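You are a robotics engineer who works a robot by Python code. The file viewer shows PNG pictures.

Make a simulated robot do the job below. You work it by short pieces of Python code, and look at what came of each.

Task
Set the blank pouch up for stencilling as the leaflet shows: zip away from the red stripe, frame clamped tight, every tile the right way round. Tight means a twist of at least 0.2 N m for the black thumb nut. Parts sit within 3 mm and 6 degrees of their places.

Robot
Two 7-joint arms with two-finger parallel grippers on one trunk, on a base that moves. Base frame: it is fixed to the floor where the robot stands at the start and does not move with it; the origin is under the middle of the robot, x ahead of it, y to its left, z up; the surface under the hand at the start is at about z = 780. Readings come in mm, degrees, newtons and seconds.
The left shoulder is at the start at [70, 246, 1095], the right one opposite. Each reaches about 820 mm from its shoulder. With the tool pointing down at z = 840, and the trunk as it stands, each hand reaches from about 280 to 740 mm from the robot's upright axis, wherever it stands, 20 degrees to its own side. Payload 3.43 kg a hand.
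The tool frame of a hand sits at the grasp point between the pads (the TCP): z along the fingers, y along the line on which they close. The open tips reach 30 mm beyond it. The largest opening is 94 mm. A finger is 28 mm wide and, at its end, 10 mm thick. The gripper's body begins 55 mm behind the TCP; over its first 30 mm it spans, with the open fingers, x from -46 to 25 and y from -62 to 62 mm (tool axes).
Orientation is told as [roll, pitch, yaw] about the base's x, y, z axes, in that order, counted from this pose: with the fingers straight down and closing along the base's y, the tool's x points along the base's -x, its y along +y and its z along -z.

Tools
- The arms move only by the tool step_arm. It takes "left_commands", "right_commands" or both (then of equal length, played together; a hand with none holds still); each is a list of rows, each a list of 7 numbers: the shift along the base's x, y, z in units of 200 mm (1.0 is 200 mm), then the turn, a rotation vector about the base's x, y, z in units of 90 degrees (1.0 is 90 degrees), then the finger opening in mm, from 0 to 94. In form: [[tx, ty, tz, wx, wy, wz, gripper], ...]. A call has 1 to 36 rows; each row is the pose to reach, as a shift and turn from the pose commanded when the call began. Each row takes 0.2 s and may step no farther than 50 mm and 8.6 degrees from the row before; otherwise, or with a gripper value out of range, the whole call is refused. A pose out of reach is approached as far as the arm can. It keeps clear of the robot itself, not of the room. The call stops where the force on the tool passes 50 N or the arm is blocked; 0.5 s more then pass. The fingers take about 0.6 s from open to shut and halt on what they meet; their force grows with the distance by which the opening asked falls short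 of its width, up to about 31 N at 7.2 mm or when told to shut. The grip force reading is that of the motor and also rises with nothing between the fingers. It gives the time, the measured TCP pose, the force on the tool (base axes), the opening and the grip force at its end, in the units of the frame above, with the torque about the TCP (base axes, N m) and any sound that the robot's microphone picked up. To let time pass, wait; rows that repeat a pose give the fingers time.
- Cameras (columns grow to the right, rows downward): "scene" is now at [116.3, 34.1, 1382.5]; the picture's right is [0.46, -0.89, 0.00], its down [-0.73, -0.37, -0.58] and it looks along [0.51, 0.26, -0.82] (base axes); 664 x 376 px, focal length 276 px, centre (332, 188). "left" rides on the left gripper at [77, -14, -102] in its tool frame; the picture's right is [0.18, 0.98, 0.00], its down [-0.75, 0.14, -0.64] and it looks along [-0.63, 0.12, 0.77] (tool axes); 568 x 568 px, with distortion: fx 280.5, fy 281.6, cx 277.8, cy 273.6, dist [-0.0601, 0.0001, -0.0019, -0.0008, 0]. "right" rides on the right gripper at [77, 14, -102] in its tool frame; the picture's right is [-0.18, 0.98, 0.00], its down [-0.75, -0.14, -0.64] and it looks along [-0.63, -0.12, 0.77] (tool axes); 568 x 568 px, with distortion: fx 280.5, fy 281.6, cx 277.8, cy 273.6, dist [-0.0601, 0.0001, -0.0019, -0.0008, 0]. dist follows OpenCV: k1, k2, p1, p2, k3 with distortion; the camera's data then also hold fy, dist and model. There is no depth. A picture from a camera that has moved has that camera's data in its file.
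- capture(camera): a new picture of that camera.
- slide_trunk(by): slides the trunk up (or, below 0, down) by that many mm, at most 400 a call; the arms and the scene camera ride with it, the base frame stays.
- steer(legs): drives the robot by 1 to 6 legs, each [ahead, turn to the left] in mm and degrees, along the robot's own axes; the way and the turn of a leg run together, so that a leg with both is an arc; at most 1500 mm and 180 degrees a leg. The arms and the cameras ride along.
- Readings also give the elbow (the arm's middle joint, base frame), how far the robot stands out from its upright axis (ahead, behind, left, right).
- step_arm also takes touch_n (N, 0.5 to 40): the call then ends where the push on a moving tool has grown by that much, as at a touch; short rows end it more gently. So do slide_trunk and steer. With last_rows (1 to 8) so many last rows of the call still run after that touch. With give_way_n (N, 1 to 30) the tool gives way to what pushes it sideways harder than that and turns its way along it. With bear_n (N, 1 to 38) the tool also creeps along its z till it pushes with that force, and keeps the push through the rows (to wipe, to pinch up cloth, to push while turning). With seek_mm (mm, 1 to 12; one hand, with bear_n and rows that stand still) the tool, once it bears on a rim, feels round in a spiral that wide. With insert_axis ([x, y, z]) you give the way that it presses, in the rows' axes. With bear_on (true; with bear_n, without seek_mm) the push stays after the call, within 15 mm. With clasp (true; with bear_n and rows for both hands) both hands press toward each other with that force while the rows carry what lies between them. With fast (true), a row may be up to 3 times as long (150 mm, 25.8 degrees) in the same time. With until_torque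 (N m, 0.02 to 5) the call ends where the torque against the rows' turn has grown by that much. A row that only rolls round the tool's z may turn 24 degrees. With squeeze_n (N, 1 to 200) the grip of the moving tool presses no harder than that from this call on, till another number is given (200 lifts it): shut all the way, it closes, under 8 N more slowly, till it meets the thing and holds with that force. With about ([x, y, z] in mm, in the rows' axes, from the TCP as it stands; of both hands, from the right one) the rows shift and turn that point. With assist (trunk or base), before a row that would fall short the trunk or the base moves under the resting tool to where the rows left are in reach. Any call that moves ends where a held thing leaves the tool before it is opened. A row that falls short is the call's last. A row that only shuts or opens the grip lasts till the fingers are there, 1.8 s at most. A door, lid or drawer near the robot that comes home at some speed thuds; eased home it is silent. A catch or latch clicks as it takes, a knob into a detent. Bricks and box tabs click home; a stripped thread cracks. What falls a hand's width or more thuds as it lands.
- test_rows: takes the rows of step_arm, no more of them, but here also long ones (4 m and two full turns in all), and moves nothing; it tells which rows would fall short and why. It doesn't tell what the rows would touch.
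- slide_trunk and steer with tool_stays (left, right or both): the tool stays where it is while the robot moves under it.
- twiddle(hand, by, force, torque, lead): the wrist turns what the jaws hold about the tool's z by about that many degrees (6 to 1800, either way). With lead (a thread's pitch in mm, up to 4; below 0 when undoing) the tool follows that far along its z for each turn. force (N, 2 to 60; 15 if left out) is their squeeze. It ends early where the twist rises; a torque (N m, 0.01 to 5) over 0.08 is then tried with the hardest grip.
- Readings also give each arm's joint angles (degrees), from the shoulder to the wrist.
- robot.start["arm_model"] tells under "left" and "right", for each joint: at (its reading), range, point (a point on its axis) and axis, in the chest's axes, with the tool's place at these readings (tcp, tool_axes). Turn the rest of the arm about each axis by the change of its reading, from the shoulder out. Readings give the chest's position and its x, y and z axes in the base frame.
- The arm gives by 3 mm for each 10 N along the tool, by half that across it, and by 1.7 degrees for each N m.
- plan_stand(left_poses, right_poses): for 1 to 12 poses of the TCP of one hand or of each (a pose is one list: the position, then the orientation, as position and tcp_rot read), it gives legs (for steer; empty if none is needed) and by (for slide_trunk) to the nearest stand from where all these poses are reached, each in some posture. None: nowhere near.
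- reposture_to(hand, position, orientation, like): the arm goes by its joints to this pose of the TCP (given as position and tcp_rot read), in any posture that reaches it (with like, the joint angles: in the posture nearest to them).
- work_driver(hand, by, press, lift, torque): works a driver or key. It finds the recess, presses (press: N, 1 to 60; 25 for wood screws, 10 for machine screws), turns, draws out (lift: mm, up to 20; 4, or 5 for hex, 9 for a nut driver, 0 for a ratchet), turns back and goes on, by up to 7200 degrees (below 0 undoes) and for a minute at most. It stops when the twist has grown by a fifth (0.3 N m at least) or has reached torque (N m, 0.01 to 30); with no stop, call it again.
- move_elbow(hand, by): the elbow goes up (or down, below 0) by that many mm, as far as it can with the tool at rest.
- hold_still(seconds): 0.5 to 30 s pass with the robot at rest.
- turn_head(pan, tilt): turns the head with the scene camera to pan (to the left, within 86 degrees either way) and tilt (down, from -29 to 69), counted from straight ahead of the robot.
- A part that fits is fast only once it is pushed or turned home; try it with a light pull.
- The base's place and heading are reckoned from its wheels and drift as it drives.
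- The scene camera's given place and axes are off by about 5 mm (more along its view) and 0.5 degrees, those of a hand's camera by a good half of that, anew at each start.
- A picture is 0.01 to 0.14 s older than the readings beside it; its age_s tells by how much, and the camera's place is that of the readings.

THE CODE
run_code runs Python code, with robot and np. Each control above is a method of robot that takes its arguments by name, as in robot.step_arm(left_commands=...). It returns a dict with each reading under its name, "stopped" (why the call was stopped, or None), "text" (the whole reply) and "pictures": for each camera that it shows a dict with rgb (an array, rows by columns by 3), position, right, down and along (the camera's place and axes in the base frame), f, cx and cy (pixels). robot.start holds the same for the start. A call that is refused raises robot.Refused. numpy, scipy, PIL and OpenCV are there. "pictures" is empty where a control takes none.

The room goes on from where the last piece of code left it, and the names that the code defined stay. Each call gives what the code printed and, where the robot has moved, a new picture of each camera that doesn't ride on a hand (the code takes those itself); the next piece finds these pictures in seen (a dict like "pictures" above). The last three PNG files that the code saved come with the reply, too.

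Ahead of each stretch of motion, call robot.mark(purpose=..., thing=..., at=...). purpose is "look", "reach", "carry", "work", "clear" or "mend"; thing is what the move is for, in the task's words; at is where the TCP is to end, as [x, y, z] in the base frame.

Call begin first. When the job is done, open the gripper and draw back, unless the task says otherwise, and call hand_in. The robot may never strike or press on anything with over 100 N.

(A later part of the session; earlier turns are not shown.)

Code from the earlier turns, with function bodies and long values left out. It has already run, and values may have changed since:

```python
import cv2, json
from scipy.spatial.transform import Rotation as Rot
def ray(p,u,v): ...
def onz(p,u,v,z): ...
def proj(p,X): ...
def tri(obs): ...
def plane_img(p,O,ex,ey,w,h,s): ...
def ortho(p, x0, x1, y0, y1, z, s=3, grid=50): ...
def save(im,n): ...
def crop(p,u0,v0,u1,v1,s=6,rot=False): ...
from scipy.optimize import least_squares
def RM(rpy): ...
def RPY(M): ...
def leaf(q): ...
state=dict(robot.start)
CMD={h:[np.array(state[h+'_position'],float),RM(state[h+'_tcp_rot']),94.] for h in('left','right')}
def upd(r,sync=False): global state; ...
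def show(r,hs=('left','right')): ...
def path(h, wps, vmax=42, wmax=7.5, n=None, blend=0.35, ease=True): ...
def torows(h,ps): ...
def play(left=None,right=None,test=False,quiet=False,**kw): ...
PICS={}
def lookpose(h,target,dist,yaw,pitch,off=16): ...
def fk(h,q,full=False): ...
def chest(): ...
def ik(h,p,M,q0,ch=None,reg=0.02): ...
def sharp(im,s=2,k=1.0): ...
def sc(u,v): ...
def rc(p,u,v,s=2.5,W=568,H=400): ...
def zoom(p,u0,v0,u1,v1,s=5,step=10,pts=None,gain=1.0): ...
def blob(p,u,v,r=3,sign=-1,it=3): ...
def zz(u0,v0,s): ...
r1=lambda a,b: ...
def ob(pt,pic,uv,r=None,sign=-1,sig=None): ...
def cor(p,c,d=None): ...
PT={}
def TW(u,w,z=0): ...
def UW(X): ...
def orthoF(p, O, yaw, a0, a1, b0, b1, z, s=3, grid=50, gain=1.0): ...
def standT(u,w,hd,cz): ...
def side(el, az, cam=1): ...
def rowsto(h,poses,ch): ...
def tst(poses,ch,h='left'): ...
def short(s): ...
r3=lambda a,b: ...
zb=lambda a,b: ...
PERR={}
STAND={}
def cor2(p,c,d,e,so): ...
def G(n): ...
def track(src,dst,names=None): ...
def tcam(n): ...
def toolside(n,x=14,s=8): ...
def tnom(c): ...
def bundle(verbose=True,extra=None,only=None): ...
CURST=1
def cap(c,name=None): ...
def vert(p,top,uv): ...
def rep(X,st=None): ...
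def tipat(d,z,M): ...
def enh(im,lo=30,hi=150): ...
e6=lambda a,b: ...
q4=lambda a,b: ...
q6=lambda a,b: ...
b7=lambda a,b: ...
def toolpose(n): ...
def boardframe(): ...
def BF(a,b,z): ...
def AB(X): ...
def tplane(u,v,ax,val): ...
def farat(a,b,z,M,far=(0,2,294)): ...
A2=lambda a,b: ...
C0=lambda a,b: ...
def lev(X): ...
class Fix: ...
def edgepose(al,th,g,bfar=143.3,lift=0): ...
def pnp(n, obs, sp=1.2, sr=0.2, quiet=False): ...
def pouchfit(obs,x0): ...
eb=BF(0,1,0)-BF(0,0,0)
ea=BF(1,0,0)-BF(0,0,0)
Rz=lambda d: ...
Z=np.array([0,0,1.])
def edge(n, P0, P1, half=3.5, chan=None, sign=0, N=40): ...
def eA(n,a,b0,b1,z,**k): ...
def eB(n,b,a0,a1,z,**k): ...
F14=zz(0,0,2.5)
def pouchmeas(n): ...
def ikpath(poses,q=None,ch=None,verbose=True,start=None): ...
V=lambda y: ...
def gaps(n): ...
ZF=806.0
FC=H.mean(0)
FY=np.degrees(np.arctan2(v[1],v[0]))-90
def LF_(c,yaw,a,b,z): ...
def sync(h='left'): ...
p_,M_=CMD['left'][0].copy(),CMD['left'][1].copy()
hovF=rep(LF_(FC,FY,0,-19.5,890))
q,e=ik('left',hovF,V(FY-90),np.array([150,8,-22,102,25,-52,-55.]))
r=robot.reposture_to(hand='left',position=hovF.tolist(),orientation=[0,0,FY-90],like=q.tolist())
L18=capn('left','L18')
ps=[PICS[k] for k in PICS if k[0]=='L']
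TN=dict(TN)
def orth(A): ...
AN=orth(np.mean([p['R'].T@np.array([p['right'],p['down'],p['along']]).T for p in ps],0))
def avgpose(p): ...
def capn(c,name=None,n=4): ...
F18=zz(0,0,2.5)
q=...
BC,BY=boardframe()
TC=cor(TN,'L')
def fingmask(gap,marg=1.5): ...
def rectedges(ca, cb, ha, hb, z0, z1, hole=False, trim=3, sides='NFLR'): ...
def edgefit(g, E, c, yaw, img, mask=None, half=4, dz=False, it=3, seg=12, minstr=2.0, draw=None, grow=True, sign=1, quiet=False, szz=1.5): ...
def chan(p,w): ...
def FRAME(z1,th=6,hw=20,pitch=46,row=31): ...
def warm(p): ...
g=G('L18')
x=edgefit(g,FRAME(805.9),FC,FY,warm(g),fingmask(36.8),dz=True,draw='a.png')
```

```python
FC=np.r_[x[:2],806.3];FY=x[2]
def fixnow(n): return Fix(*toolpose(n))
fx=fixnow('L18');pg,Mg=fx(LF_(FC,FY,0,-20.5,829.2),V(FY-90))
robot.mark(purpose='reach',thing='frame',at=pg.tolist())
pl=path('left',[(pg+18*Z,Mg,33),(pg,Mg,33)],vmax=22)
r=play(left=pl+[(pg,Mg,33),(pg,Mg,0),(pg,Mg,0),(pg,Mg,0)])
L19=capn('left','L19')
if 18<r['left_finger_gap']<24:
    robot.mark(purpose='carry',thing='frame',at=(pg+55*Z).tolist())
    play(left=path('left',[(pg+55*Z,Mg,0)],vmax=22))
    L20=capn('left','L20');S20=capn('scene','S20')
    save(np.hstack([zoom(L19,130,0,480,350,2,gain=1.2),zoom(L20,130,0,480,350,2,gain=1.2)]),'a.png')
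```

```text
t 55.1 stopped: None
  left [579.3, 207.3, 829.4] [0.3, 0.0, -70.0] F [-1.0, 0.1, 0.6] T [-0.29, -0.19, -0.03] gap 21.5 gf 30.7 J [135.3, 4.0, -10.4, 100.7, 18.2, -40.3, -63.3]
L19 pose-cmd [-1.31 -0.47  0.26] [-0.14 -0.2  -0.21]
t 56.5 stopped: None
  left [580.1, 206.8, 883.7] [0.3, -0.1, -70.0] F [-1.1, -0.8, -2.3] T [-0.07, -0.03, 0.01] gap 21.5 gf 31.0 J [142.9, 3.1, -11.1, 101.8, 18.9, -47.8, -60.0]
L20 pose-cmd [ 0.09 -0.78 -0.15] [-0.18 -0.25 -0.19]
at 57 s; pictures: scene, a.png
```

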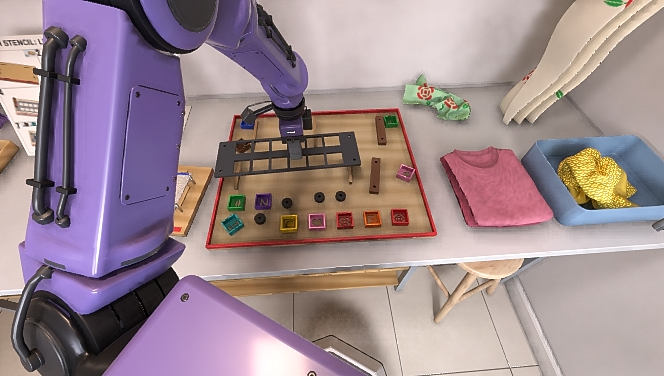

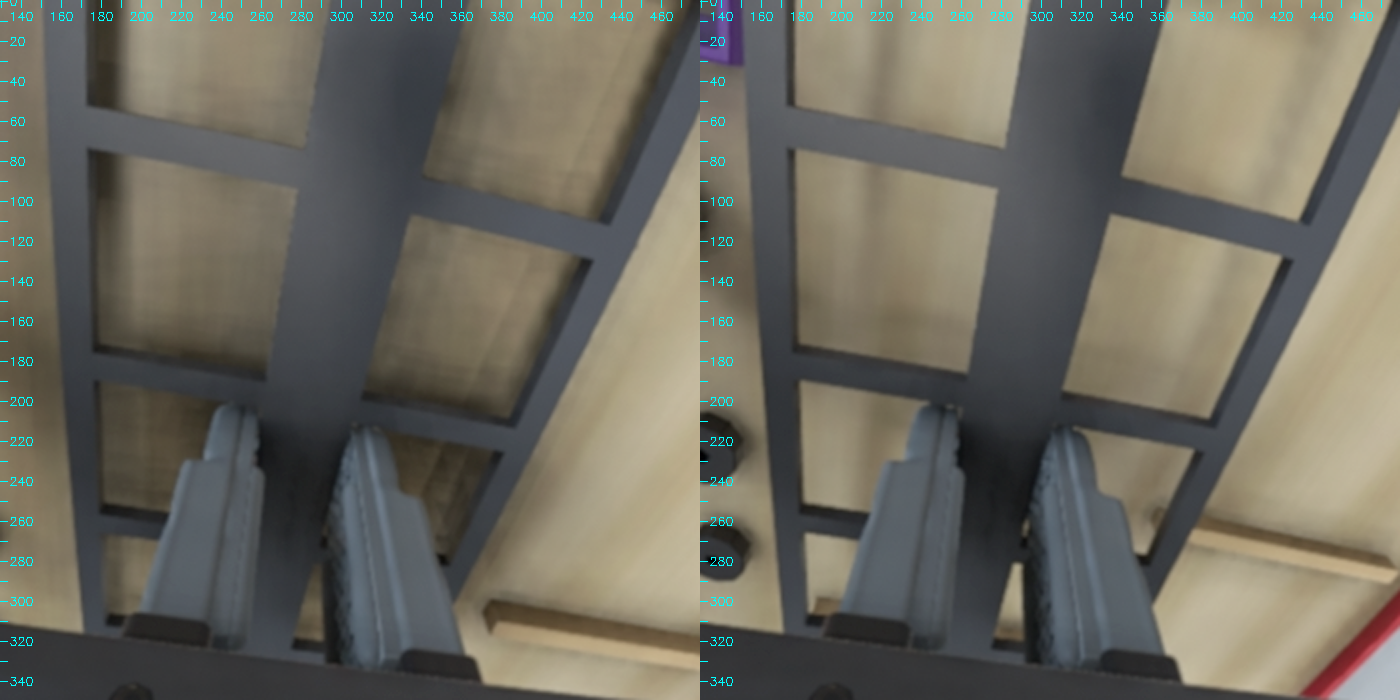

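```python
def heldfit(n,E,loc0,yaw0,zrel,gap,img=None,**k):
    # loc0: part's centre in the tool frame; E made for a top at z=0
    T,M=toolpose(n);g=G(n);c=T+M@np.array(loc0,float);ty=RPY(M)[2]
    E2=[(a,b,nn,z0+c[2],z1+c[2]) for a,b,nn,z0,z1 in E]
    x=edgefit(g,E2,c,ty+yaw0,warm(g) if img is None else img,fingmask(gap),dz=True,**k)
    X=np.array([x[0],x[1],c[2]+x[3]]);loc=M.T@(X-T);print('  in tool',loc,'yaw',round((x[2]-ty+180)%360-180,2));return X,x[2],loc,x[2]-ty
for k in('L19','L20'): X,yw,locF,dyF=heldfit(k,FRAME(0),[20.5,0,23],90,0,21.5)
Mh=V(BY-dyF);ph=BF(0,0,831+6+9)-Mh@locF
ph,Mh=fixnow('L20')(ph,Mh);print(ph)
p0=CMD['left'][0]
pl=path('left',[(p0+(ph-p0)*.15+14*Z,None),(ph+(p0-ph)*.12+20*Z,Mh),(ph,Mh)],vmax=40)
r=play(left=pl,test=True)
if 'every row' in r['text']:
    robot.mark(purpose='carry',thing='frame',at=ph.tolist())
    play(left=pl+pl[-1:])
    L21=capn('left','L21');S21=capn('scene','S21')
    save(zoom(L21,0,0,568,350,2.5),'a.png');save(zoom(S21,20,130,240,260,6.5),'b.png')
```

```text
fit [570.94 224.89  20.01  -0.51   0.03] n 69 med|res| 0.17 out 1
  in tool [20.15  0.09 23.51] yaw 90.01
fit [572.4  224.62  19.99  -0.54  -0.23] n 69 med|res| 0.13 out 1
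  in tool [20.19  0.16 23.54] yaw 89.98
[400.14 588.16 869.69]
every row is in reach
t 59.8 stopped: None
  left [400.6, 589.2, 869.2] [-0.3, -0.1, -81.2] F [0.5, -0.6, -1.1] T [-0.02, -0.04, -0.03] gap 21.5 gf 31.3 J [156.8, 34.6, -61.6, 98.7, 20.8, -48.0, -128.6]
L21 pose-cmd [0.47 0.83 0.04] [-0.27  0.02 -0.11]
at 60 s; pictures: scene, a.png, b.png
```

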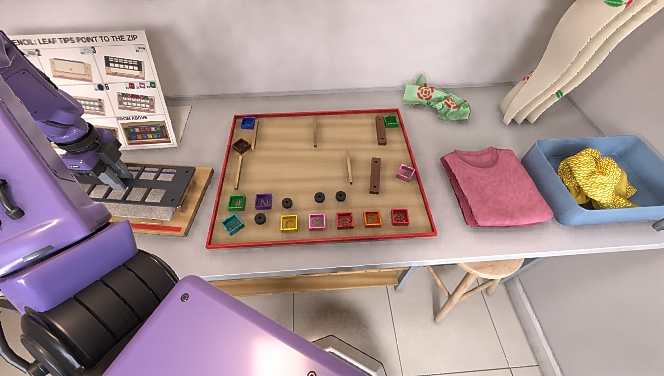

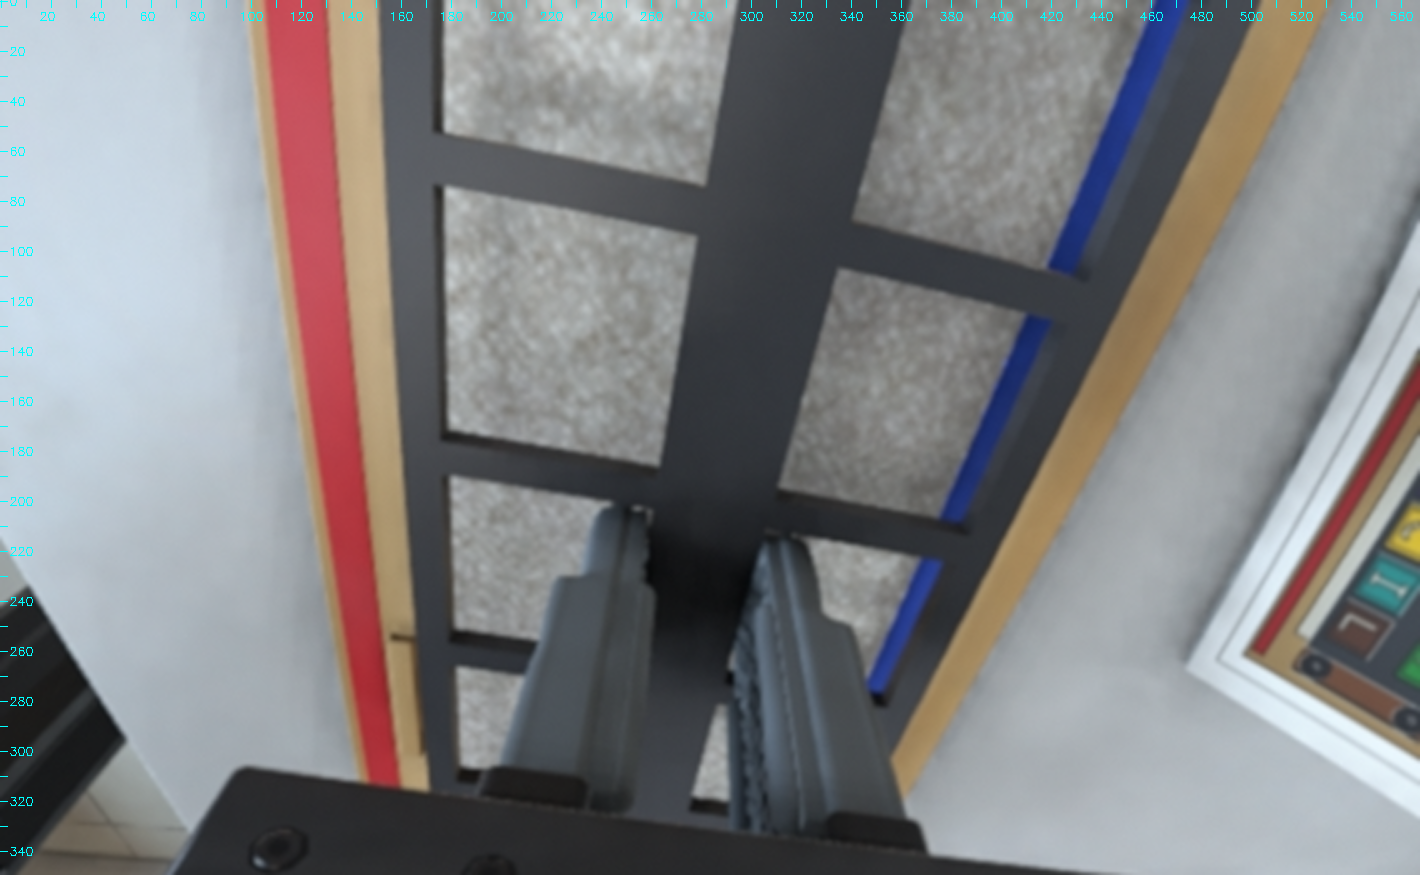

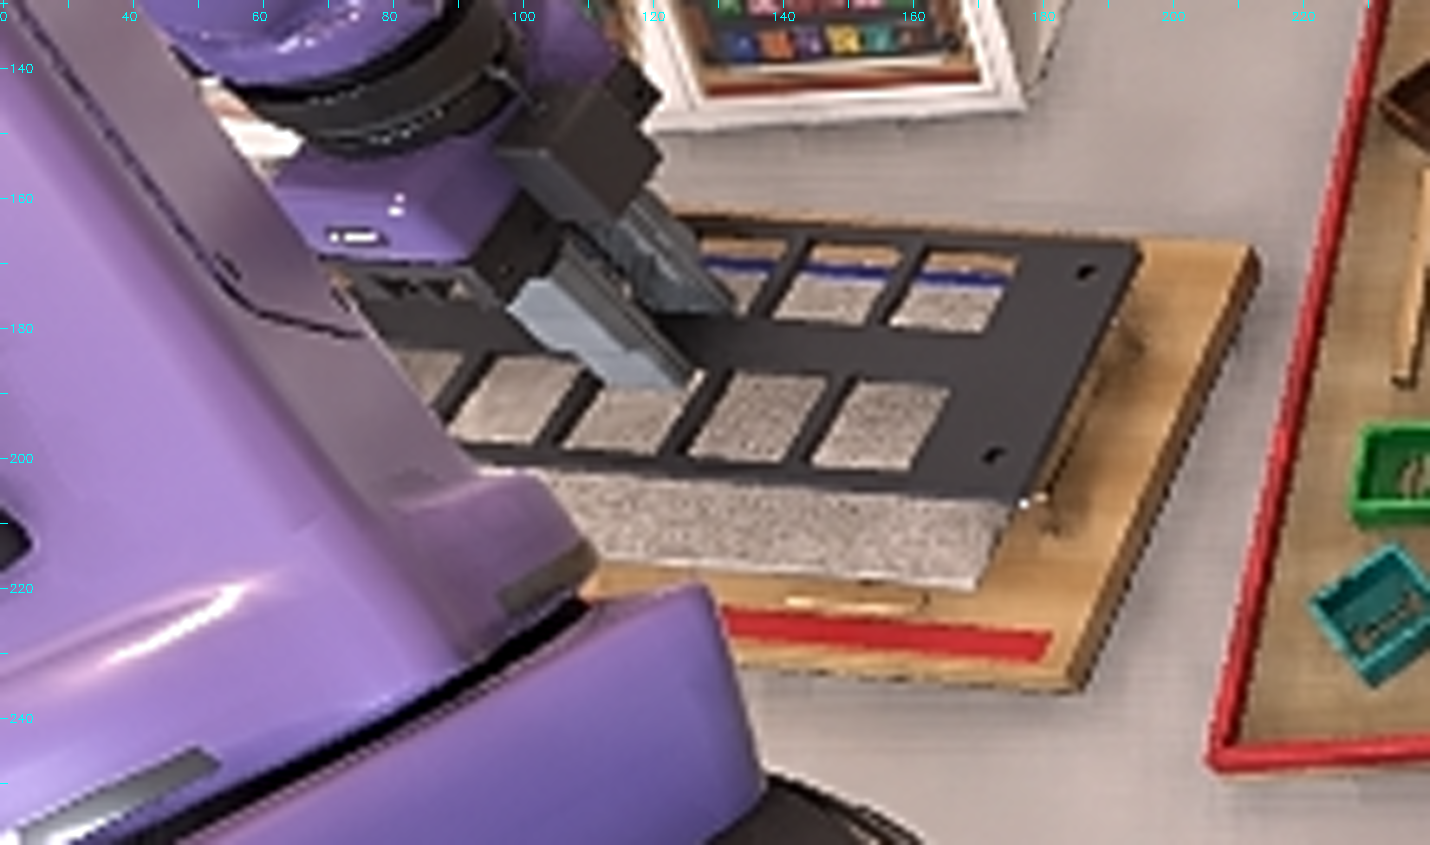

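```python
print([(k,AB(PT[k])) for k in('BNR','BFR','BNL','BFL','rNR','rFR','rNL','rFL','g6','g7','ttNR','ttFL')])
X,yw,locF,dyF=heldfit('L21',FRAME(0),[20.2,0,23.5],90,0,21.5,img=chan(L21,[0,1,0]),half=2);print('frame',AB(X),yw-BY)
for k in('L21','L4','L14'):
    print(k)
    for b0,b1 in((20,55),(-30,10),(-75,-40),(-135,-100)):
        print(b0,eA(k,-84,b0,b1,797.4,chan=[0,1,0],half=2.5,sign=1),eA(k,-95.3,b0,b1,797.4,chan=[0,1,0],half=2,sign=-1),eA(k,99,b0,b1,797.3,chan=[1,0,-1],half=3,sign=-1),eA(k,-99,b0,b1,797.3,chan=[1,0,-1],half=3,sign=1))
print('guide end top',eB('L21',-80,-80,-75.5,801.2,chan=[1,0,0],half=3,sign=-1),'bottom',eB('L21',-80,-80,-75.5,797.3,chan=[1,0,0],half=3,sign=1),'far end',eB('L21',-129.5,-80,-75.5,801.2,chan=[1,0,0],half=4))
g=G('L21');print('leaflet corner',AB(onz(g,*F18(1186,665),PT['lBR'][2])),AB(PT['lBR']))
s21=zz(20,130,6.5)
pnp('S21',[(PT['rNR'],s21(1040,661),.5),(PT['rFR'],s21(1053,633),.5),(PT['BFR'],s21(1252,245),.6),(PT['BNR'],s21(1064,679),.6)]+[(PT[n],blob(S21,*proj(G('S21'),PT[n]),r=2.2),.3) for n in('n1','n2','n3','n4','b1n','b1f')])
for q in((992,455),(1086,272)): print('scene hole',AB(onz(G('S21'),*blob(S21,*s21(*q),r=2.4),X[2])))
save(orthoF(G('L21'),BC,BY,-110,-60,-150,-50,801.2,12,grid=10),'a.png')
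```

```text
[('BNR', array([ -98.75, -189.87,  796.88])), ('BFR', array([  99.53, -189.52,  797.28])), ('BNL', array([-98.33, 188.9 , 797.23])), ('BFL', array([ 99.66, 190.07, 797.22])), ('rNR', array([ -95.13, -179.59,  797.28])), ('rFR', array([ -83.83, -179.57,  797.28])), ('rNL', array([-95.29, 179.5 , 797.28])), ('rFL', array([-83.64, 179.73, 797.26])), ('g6', array([ -73.67, -129.23,  801.13])), ('g7', array([-73.51, -80.49, 801.11])), ('ttNR', array([ -42.01, -162.96,  830.94])), ('ttFL', array([ 41.92, 162.83, 830.95]))]
fit [396.93 608.49   8.86  -0.35   0.31] n 64 med|res| 0.14 out 4
  in tool [20.3   0.02 23.85] yaw 89.99
frame [  0.44   1.65 845.86] 0.08593233253550636
L21
20 (-84.67, 66.2) (-96.67, -51.6) (98.74, -30.2) (-100.26, 39.2)
-30 (-84.79, 55.9) (-96.67, -46.3) (98.65, -28.8) (-100.3, 32.8)
-75 (-84.93, 48.4) (-96.62, -38.5) (98.59, -24.2) (-100.41, 28.5)
-135 (-84.96, 46.6) (-96.54, -32.3) (98.73, -11.6) (-100.37, 25.0)
L4
20 (-83.66, 50.7) (-95.42, -45.2) (99.7, -16.2) (-99.19, 33.1)
-30 (-83.73, 58.1) (-95.46, -49.2) (99.53, -17.0) (-99.27, 32.0)
-75 (-83.7, 58.5) (-95.46, -49.7) (99.68, -14.0) (-99.25, 30.2)
-135 (-83.64, 46.2) (-95.48, -48.2) (99.16, -0.1) (-99.38, 32.3)
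L14
20 (-83.72, 25.2) (-95.5, -21.8) (99.0, 0.0) (-98.17, 21.5)
-30 (-83.73, 29.1) (-95.6, -24.2) (99.0, 0.0) (-98.18, 21.8)
-75 (-82.85, 8.2) (-96.83, -0.1) (97.05, -17.1) (-96.53, 0.1)
-135 (-84.36, 28.1) (-95.72, -21.8) (99.8, -39.1) (-98.47, 19.3)
guide end top (-79.81, -33.7) bottom (-80.23, 28.1) far end (-129.69, -4.3)
leaflet corner [176.02 -50.5  785.33] [177.89 -52.9  785.33]
S21 perr [-0.02  0.04  0.07  0.03  0.02  0.03] res [[0.1, 0.2], [0.1, 0.1], [-0.4, -0.3], [0.2, -0.7], [-0.0, -0.0], [-0.1, 0.1], [0.0, -0.0], [-0.1, 0.2], [-0.0, -0.1], [0.1, -0.0]]
scene hole [ -39.58 -161.38  845.86]
scene hole [  43.44 -162.24  845.86]
at 60 s; pictures: a.png
```

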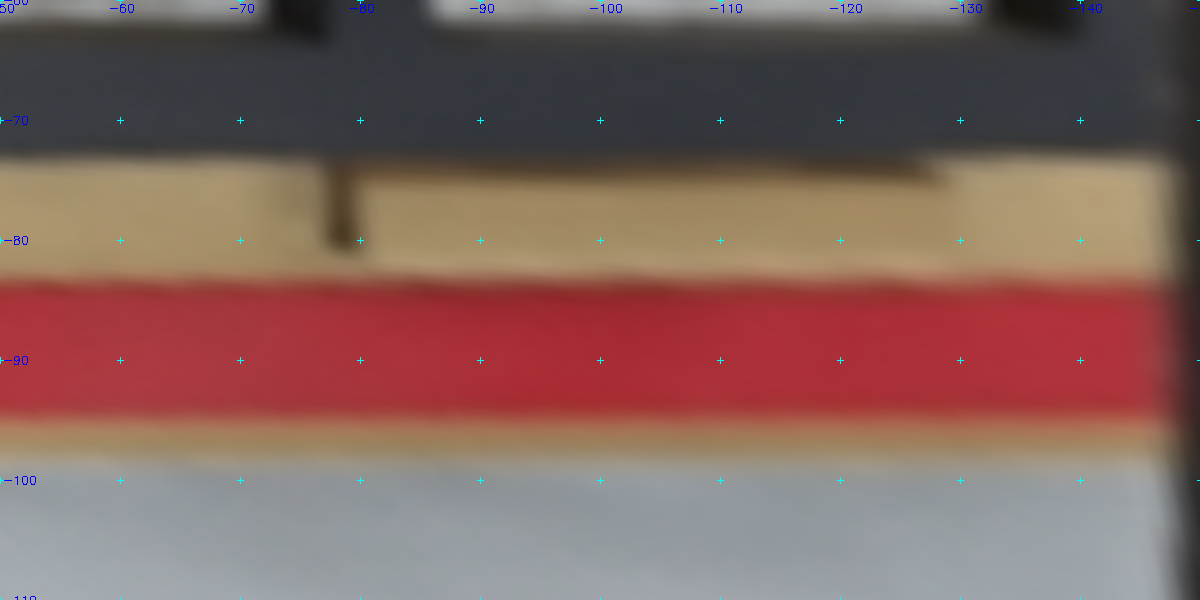

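```python
p0,M0=CMD['left'][0].copy(),CMD['left'][1].copy()
p1=p0-1.5*ea-1.4*eb;M1=Rz(-.07)@M0
robot.mark(purpose='carry',thing='frame',at=(p1-36*Z).tolist())
r=play(left=[(p1-2*Z,M1,0),(p1-5*Z,M1,0)]+[(p1-dz*Z,M1,0) for dz in(8,11,14,17,19)],touch_n=3)
L22=capn('left','L22');S22=capn('scene','S22')
X,yw,locF,dyF=heldfit('L22',FRAME(0),[20.2,0,23.5],90,0,21.5,img=chan(L22,[0,1,0]),half=2);print('frame',AB(X),yw-BY)
save(np.hstack([zoom(L21,130,0,480,350,2,gain=1.2),zoom(L22,130,0,480,350,2,gain=1.2)]),'a.png');save(zoom(S22,20,130,240,260,6.5),'b.png')
```

```text
time_s: 61.9
left_position: [398.5, 587.7, 850.9]
left_tcp_rot: [-0.4, -0.1, -81.2]
left_force: [1.9, 0.4, -3.0]
left_torque: [-0.07, -0.08, -0.08]
left_finger_gap: 21.5
left_grip_force: 30.9
left_joint angles: [156.0, 36.5, -60.8, 99.2, 19.8, -45.1, -129.6]
left_elbow: [280.0, 389.8, 1285.5]
right_position: [371.0, -422.7, 1070.5]
right_tcp_rot: [-0.2, 0.1, -53.4]
right_force: [0.3, 1.0, 0.5]
right_torque: [0.04, 0.0, 0.01]
right_finger_gap: 93.9
right_grip_force: 0.0
right_joint angles: [138.6, 68.6, 62.1, 108.1, 65.7, 127.9, -147.7]
right_elbow: [61.8, -530.6, 1184.3]
left joints allow a turn about the tool's z of: [60.0, -330.0]
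trunk travel left (down, up): [-673.0, 167.0]
robot x, y, heading: [14.6, -1.5, -12.9]
stands out: [493.0, 272.0, 754.0, 579.0]
chest position: [15.4, -1.6, 1093.1]
chest axes: [[0.9744, -0.2248, -0.0006], [0.2248, 0.9744, -0.0006], [0.0007, 0.0004, 1.0]]
head pan, tilt: [27.2, 54.8]
stopped in row 7 (left hand): the force on the tool changed by as much as was asked; the commanded pose now lies on the row's line, as far along as the tool got
t 61.9 stopped: stopped in row 7 (left hand): the force on the tool changed by as much as was asked; the commanded pose now lies on the row's line, as far along as the tool got
  left [398.5, 587.7, 850.9] [-0.4, -0.1, -81.2] F [1.9, 0.4, -3.0] T [-0.07, -0.08, -0.08] gap 21.5 gf 30.9 J [156.0, 36.5, -60.8, 99.2, 19.8, -45.1, -129.6]
L22 pose-cmd [-0.02 -0.52  0.87] [ 0.03 -0.07  0.01]
fit [394.81 606.66   8.8   -0.47   0.36] n 69 med|res| 0.11 out 1
  in tool [20.3   0.03 23.97] yaw 90.0
frame [ -1.93   0.17 827.76] 0.022286602473668538
at 62 s; pictures: scene, a.png, b.png
```

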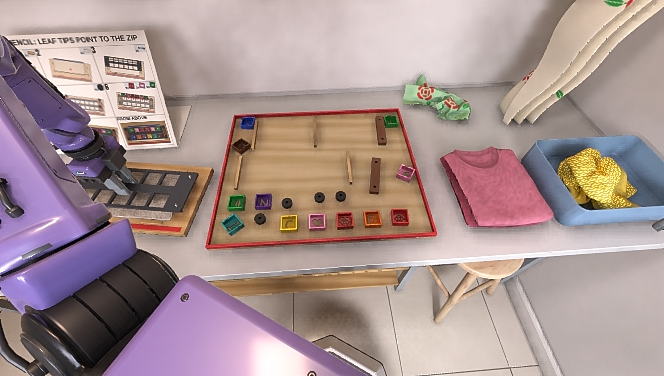

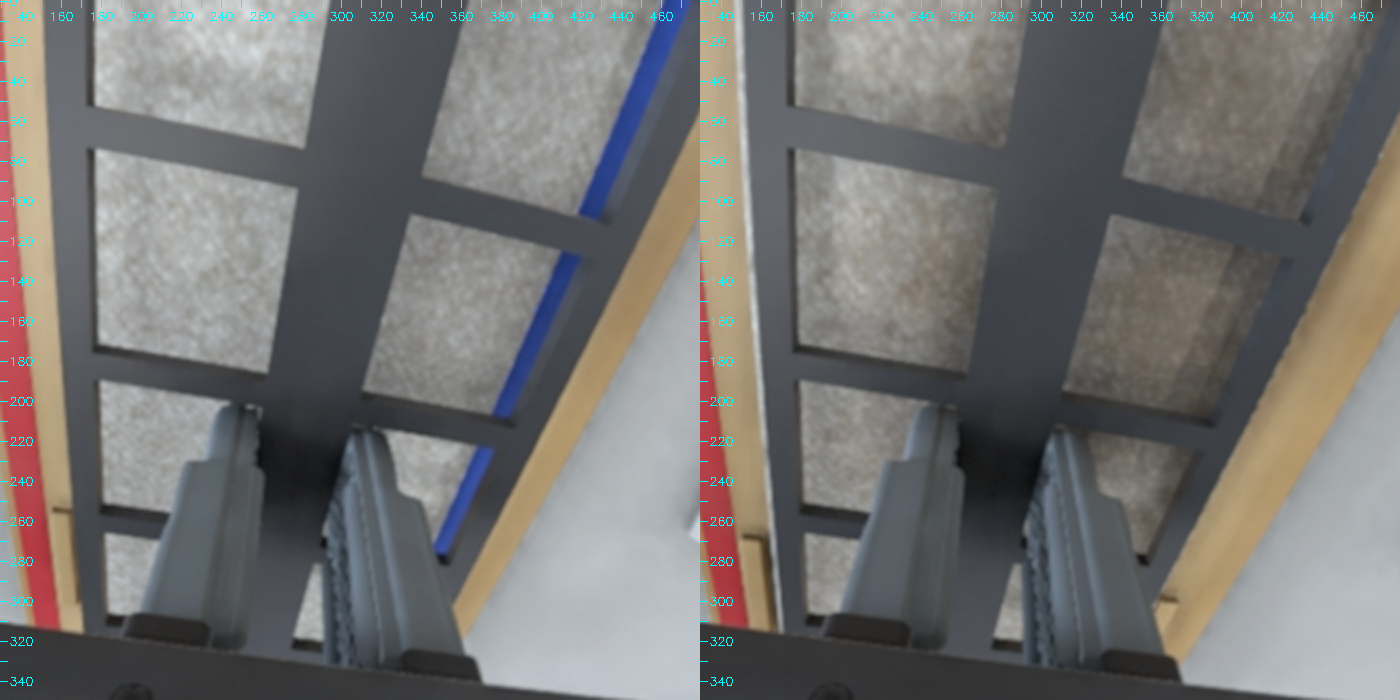

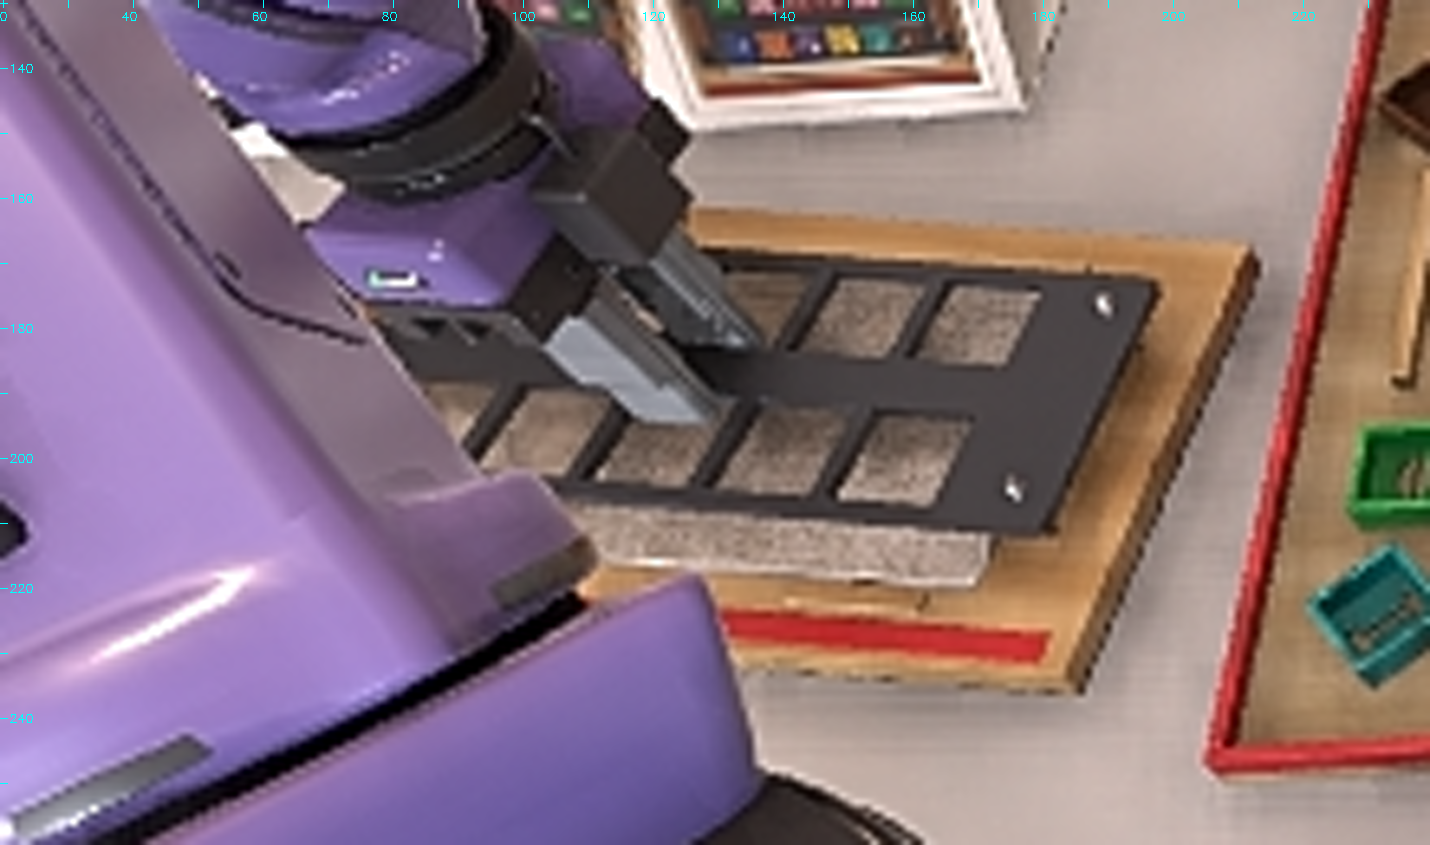

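```python
p0,M0=CMD['left'][0].copy(),CMD['left'][1].copy()
p1=p0+0.6*ea
robot.mark(purpose='carry',thing='frame',at=(p1-18.5*Z).tolist())
r=play(left=[(p1-dz*Z,M0,0) for dz in(3,8,13,16,18,19.5)],touch_n=5,quiet=True);show(r,['left'])
```

```text
time_s: 63.0
left_position: [399.1, 587.8, 849.4]
left_tcp_rot: [-0.3, 0.3, -81.1]
left_force: [0.5, -0.1, 0.4]
left_torque: [0.09, -0.04, -0.13]
left_finger_gap: 21.5
left_grip_force: 31.1
left_joint angles: [155.6, 36.6, -60.5, 99.1, 19.4, -44.5, -129.3]
left_elbow: [280.7, 389.4, 1284.2]
right_position: [370.8, -422.6, 1070.6]
right_tcp_rot: [-0.2, 0.1, -53.4]
right_force: [0.0, 0.0, 1.0]
right_torque: [0.01, 0.02, 0.0]
right_finger_gap: 93.9
right_grip_force: 0.1
right_joint angles: [138.6, 68.6, 62.1, 108.1, 65.7, 127.9, -147.7]
right_elbow: [61.8, -530.6, 1184.3]
left joints allow a turn about the tool's z of: [60.0, -330.0]
trunk travel left (down, up): [-673.0, 167.0]
robot x, y, heading: [14.6, -1.5, -12.9]
stands out: [492.0, 272.0, 753.0, 579.0]
chest position: [15.0, -1.6, 1092.9]
chest axes: [[0.9745, -0.2245, -0.0003], [0.2245, 0.9745, -0.0005], [0.0004, 0.0004, 1.0]]
head pan, tilt: [27.2, 54.8]
stopped in row 3 (left hand): the force on the tool changed by as much as was asked; the commanded pose now lies on the row's line, as far along as the tool got
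t 63.0 stopped: stopped in row 3 (left hand): the force on the tool changed by as much as was asked; the commanded pose now lies on the row's line, as far along as the tool got
  left [399.1, 587.8, 849.4] [-0.3, 0.3, -81.1] F [0.5, -0.1, 0.4] T [0.09, -0.04, -0.13] gap 21.5 gf 31.1 J [155.6, 36.6, -60.5, 99.1, 19.4, -44.5, -129.3]
at 63 s; pictures: scene
```

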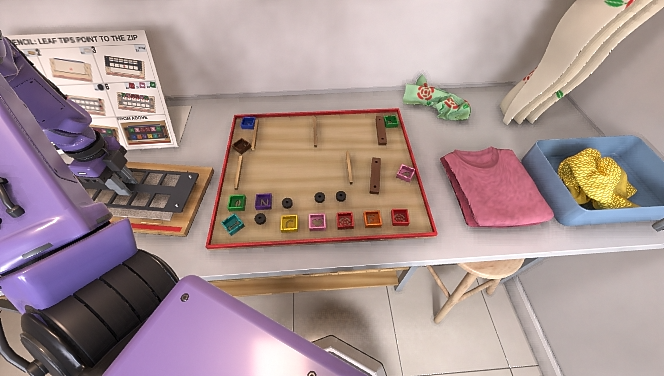

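```python
L23=capn('left','L23');S23=capn('scene','S23')
X,yw,locF,dyF=heldfit('L23',FRAME(0),[20.2,0,23.5],90,0,21.5,img=chan(L23,[0,1,0]),half=2);print('frame',AB(X),yw-BY)
for k in('L22','L23'):
    for b0,b1 in((10,45),(-30,10),(-75,-40),(-125,-95)):
        print(k,b0,eA(k,-84.5,b0,b1,797.4,chan=[0,1,0],half=2.5,sign=1),eA(k,-96,b0,b1,797.4,chan=[0,1,0],half=2,sign=-1),eA(k,99,b0,b1,797.3,chan=[1,0,-1],half=3,sign=-1),eA(k,-100,b0,b1,797.3,chan=[1,0,-1],half=3,sign=1))
    print('guide end top',eB(k,-80,-80,-75.5,801.2,chan=[1,0,0],half=3,sign=-1),'bottom',eB(k,-80,-80,-75.5,797.3,chan=[1,0,0],half=3,sign=1))
a=cv2.cvtColor(L22['rgb'],cv2.COLOR_RGB2GRAY);b=cv2.cvtColor(L23['rgb'],cv2.COLOR_RGB2GRAY);c=cv2.cvtColor(L21['rgb'],cv2.COLOR_RGB2GRAY)
pts=np.array([[177,53],[282,73],[341,88],[278,94],[178,173],[263,187],[180,253],[312,196],[184,308]],np.float32)
for nm,im in(('22',a),('23',b)): print(nm,(cv2.calcOpticalFlowPyrLK(c,im,pts,None,winSize=(11,11),maxLevel=1)[0]-pts).round(1).tolist())
save(np.hstack([zoom(L22,90,0,490,350,1.8,gain=1.2),zoom(L23,90,0,490,350,1.8,gain=1.2)]),'a.png');save(zoom(S23,20,130,240,260,6.5),'b.png')
```

```text
L23 pose-cmd [-0.21 -0.24  0.51] [ 0.02  0.   -0.  ]
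fit [395.27 607.21   8.85  -0.5    0.34] n 69 med|res| 0.13 out 1
  in tool [20.29  0.12 24.  ] yaw 89.97
frame [ -1.39   0.64 826.02] 0.0752728661902129
L22 10 (-84.47, 63.9) (-96.55, -51.0) (98.23, -32.6) (-100.03, 39.9)
L22 -30 (-84.56, 57.0) (-96.53, -47.8) (98.22, -31.4) (-100.04, 34.6)
L22 -75 (-84.59, 43.9) (-96.46, -41.8) (98.15, -25.7) (-100.08, 30.7)
L22 -125 (-84.61, 47.6) (-96.41, -32.7) (98.33, -16.4) (-99.99, 26.0)
guide end top (-79.14, -37.3) bottom (-79.63, 26.8)
L23 10 (-84.58, 68.3) (-96.7, -54.1) (98.25, -35.4) (-100.19, 42.2)
L23 -30 (-84.71, 61.0) (-96.74, -50.6) (98.2, -33.4) (-100.26, 36.7)
L23 -75 (-84.81, 46.2) (-96.74, -44.8) (98.1, -26.9) (-100.35, 32.0)
L23 -125 (-84.91, 52.5) (-96.76, -36.7) (98.2, -15.6) (-100.36, 28.0)
guide end top (-79.69, -30.8) bottom (-80.23, 28.1)
22 [[0.800000011920929, -45.20000076293945], [-16.899999618530273, -16.700000762939453], [0.8999999761581421, -0.10000000149011612], [-15.199999809265137, 4.800000190734863], [0.699999988079071, -0.699999988079071], [-17.200000762939453, -4.900000095367432], [0.6000000238418579, -0.5], [16.0, -6.699999809265137], [0.699999988079071, -0.5]]
23 [[1.5, -40.099998474121094], [-18.600000381469727, -18.100000381469727], [0.800000011920929, -0.30000001192092896], [-16.299999237060547, 5.599999904632568], [1.0, -1.2999999523162842], [-20.299999237060547, -5.199999809265137], [0.6000000238418579, -0.5], [24.899999618530273, 3.0999999046325684], [1.0, -0.6000000238418579]]
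at 63 s; pictures: a.png, b.png
```

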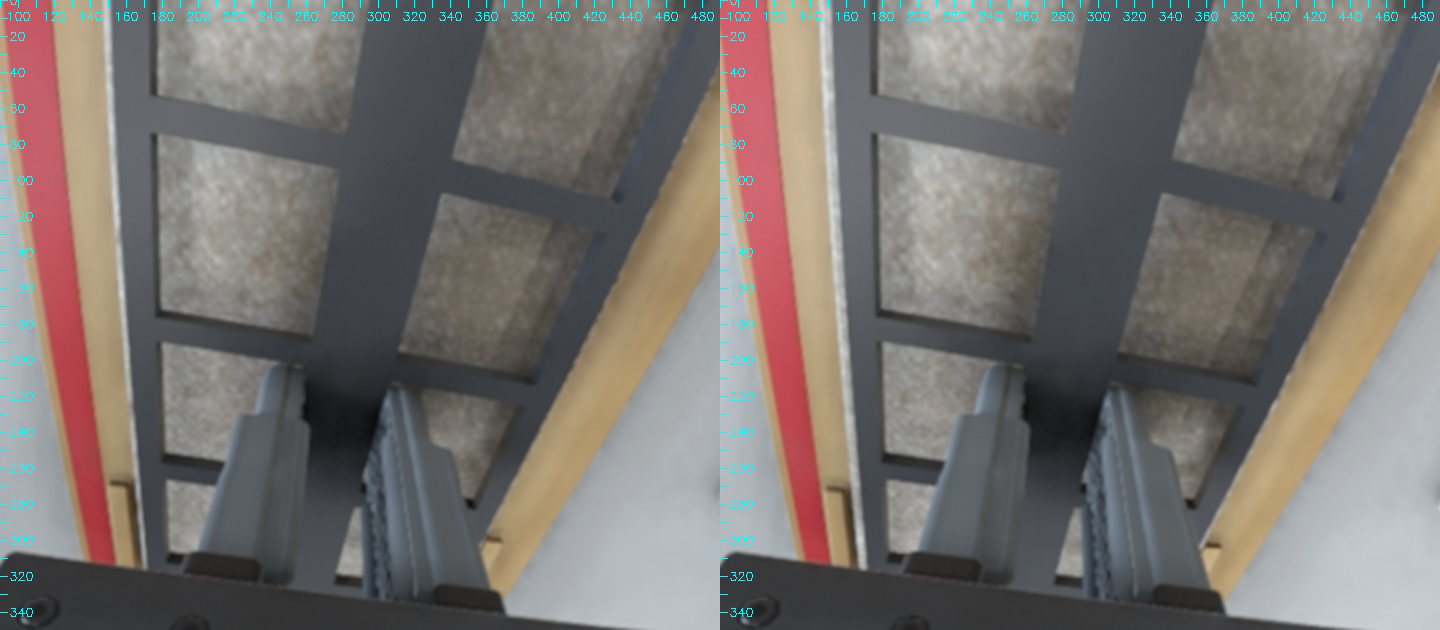

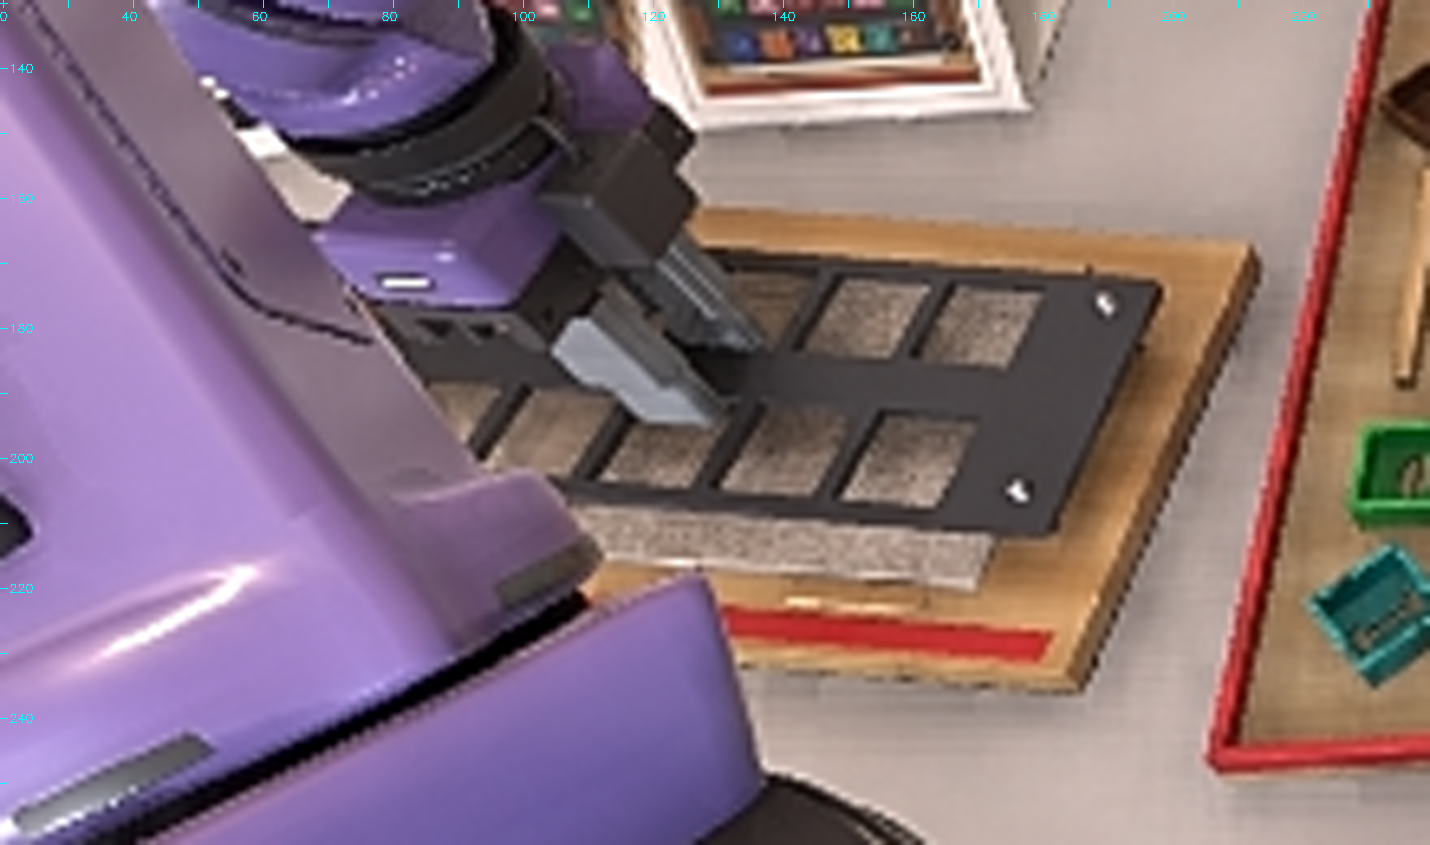

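```python
p0,M0=CMD['left'][0].copy(),CMD['left'][1].copy()
p1=p0+0.45*ea-0.55*eb;M1=Rz(-.1)@M0
robot.mark(purpose='carry',thing='frame',at=(p1-17*Z).tolist())
r=play(left=[(p1+.5*Z,M1,0)]+[(p1-dz*Z,M1,0) for dz in(1.5,4,8,12,15,17,18.5)],touch_n=8,quiet=True);show(r,['left'])
```

```text
t 65.0 stopped: None
  left [399.5, 587.7, 833.6] [-0.4, 0.0, -81.2] F [0.3, 1.9, -1.3] T [0.08, 0.05, -0.1] gap 21.5 gf 30.9 J [154.2, 38.9, -59.2, 98.4, 18.7, -42.7, -129.8]
at 65 s; pictures: scene
```

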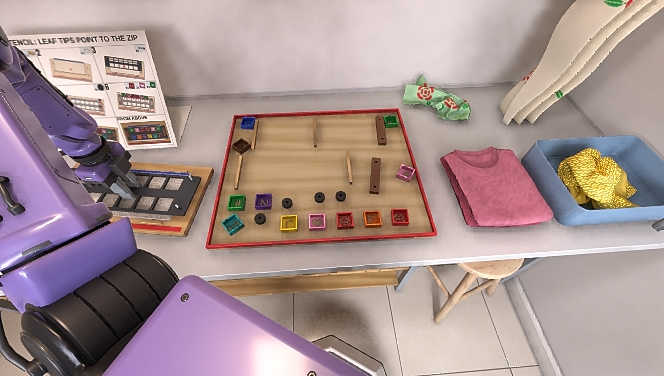

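```python
p0,M0=CMD['left'][0].copy(),CMD['left'][1].copy()
robot.mark(purpose='clear',thing='frame',at=(p0+45*Z).tolist())
play(left=[(p0-.5*Z,M0,0),(p0-.5*Z,M0,32),(p0-.5*Z,M0,32),(p0-.5*Z,M0,32),(p0+8*Z,M0,32),(p0+25*Z,M0,34),(p0+48*Z-10*eb,M0,36)],quiet=True)
L24=capn('left','L24')
b1c=(PT['b1n']+PT['b1f'])/2;v=PT['b1f']-PT['b1n'];b1y=np.degrees(np.arctan2(v[1],v[0]));print(b1c,b1y,np.linalg.norm(v))
hb=rep(b1c)+[0,0,70]
p0=CMD['left'][0]
pl=path('left',[(p0+(hb-p0)*.2+25*Z,V(-65),40),(hb+(p0-hb)*.15+25*Z,V(b1y-8),40),(hb,V(b1y),40)],vmax=46)
r=play(left=pl,test=True)
if 'every row' in r['text']:
    robot.mark(purpose='reach',thing='clamp bar',at=hb.tolist())
    play(left=pl+pl[-1:])
    L25=capn('left','L25');S25=capn('scene','S25')
    save(zoom(L25,0,0,568,350,2.5,gain=1.2),'a.png');save(zoom(S25,20,130,240,260,6.5),'b.png');save(zoom(L24,0,0,568,350,2.5),'c.png')
```

```text
L24 pose-cmd [-1.36 -1.15  2.63] [-0.03 -0.28  0.03]
[605.26  -0.97 799.64] 6.09654779028886 84.22028169477386
every row is in reach
t 70.8 stopped: None
  left [606.1, -0.5, 872.2] [0.0, 0.1, 6.0] F [0.7, -0.4, 0.0] T [0.0, 0.01, 0.01] gap 39.7 gf 0.1 J [130.3, -11.8, 5.8, 79.2, 20.0, -58.8, 44.7]
L25 pose-cmd [ 0.36 -0.54  2.51] [-0.07  0.15 -0.13]
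at 71 s; pictures: scene, a.png, b.png, c.png
```

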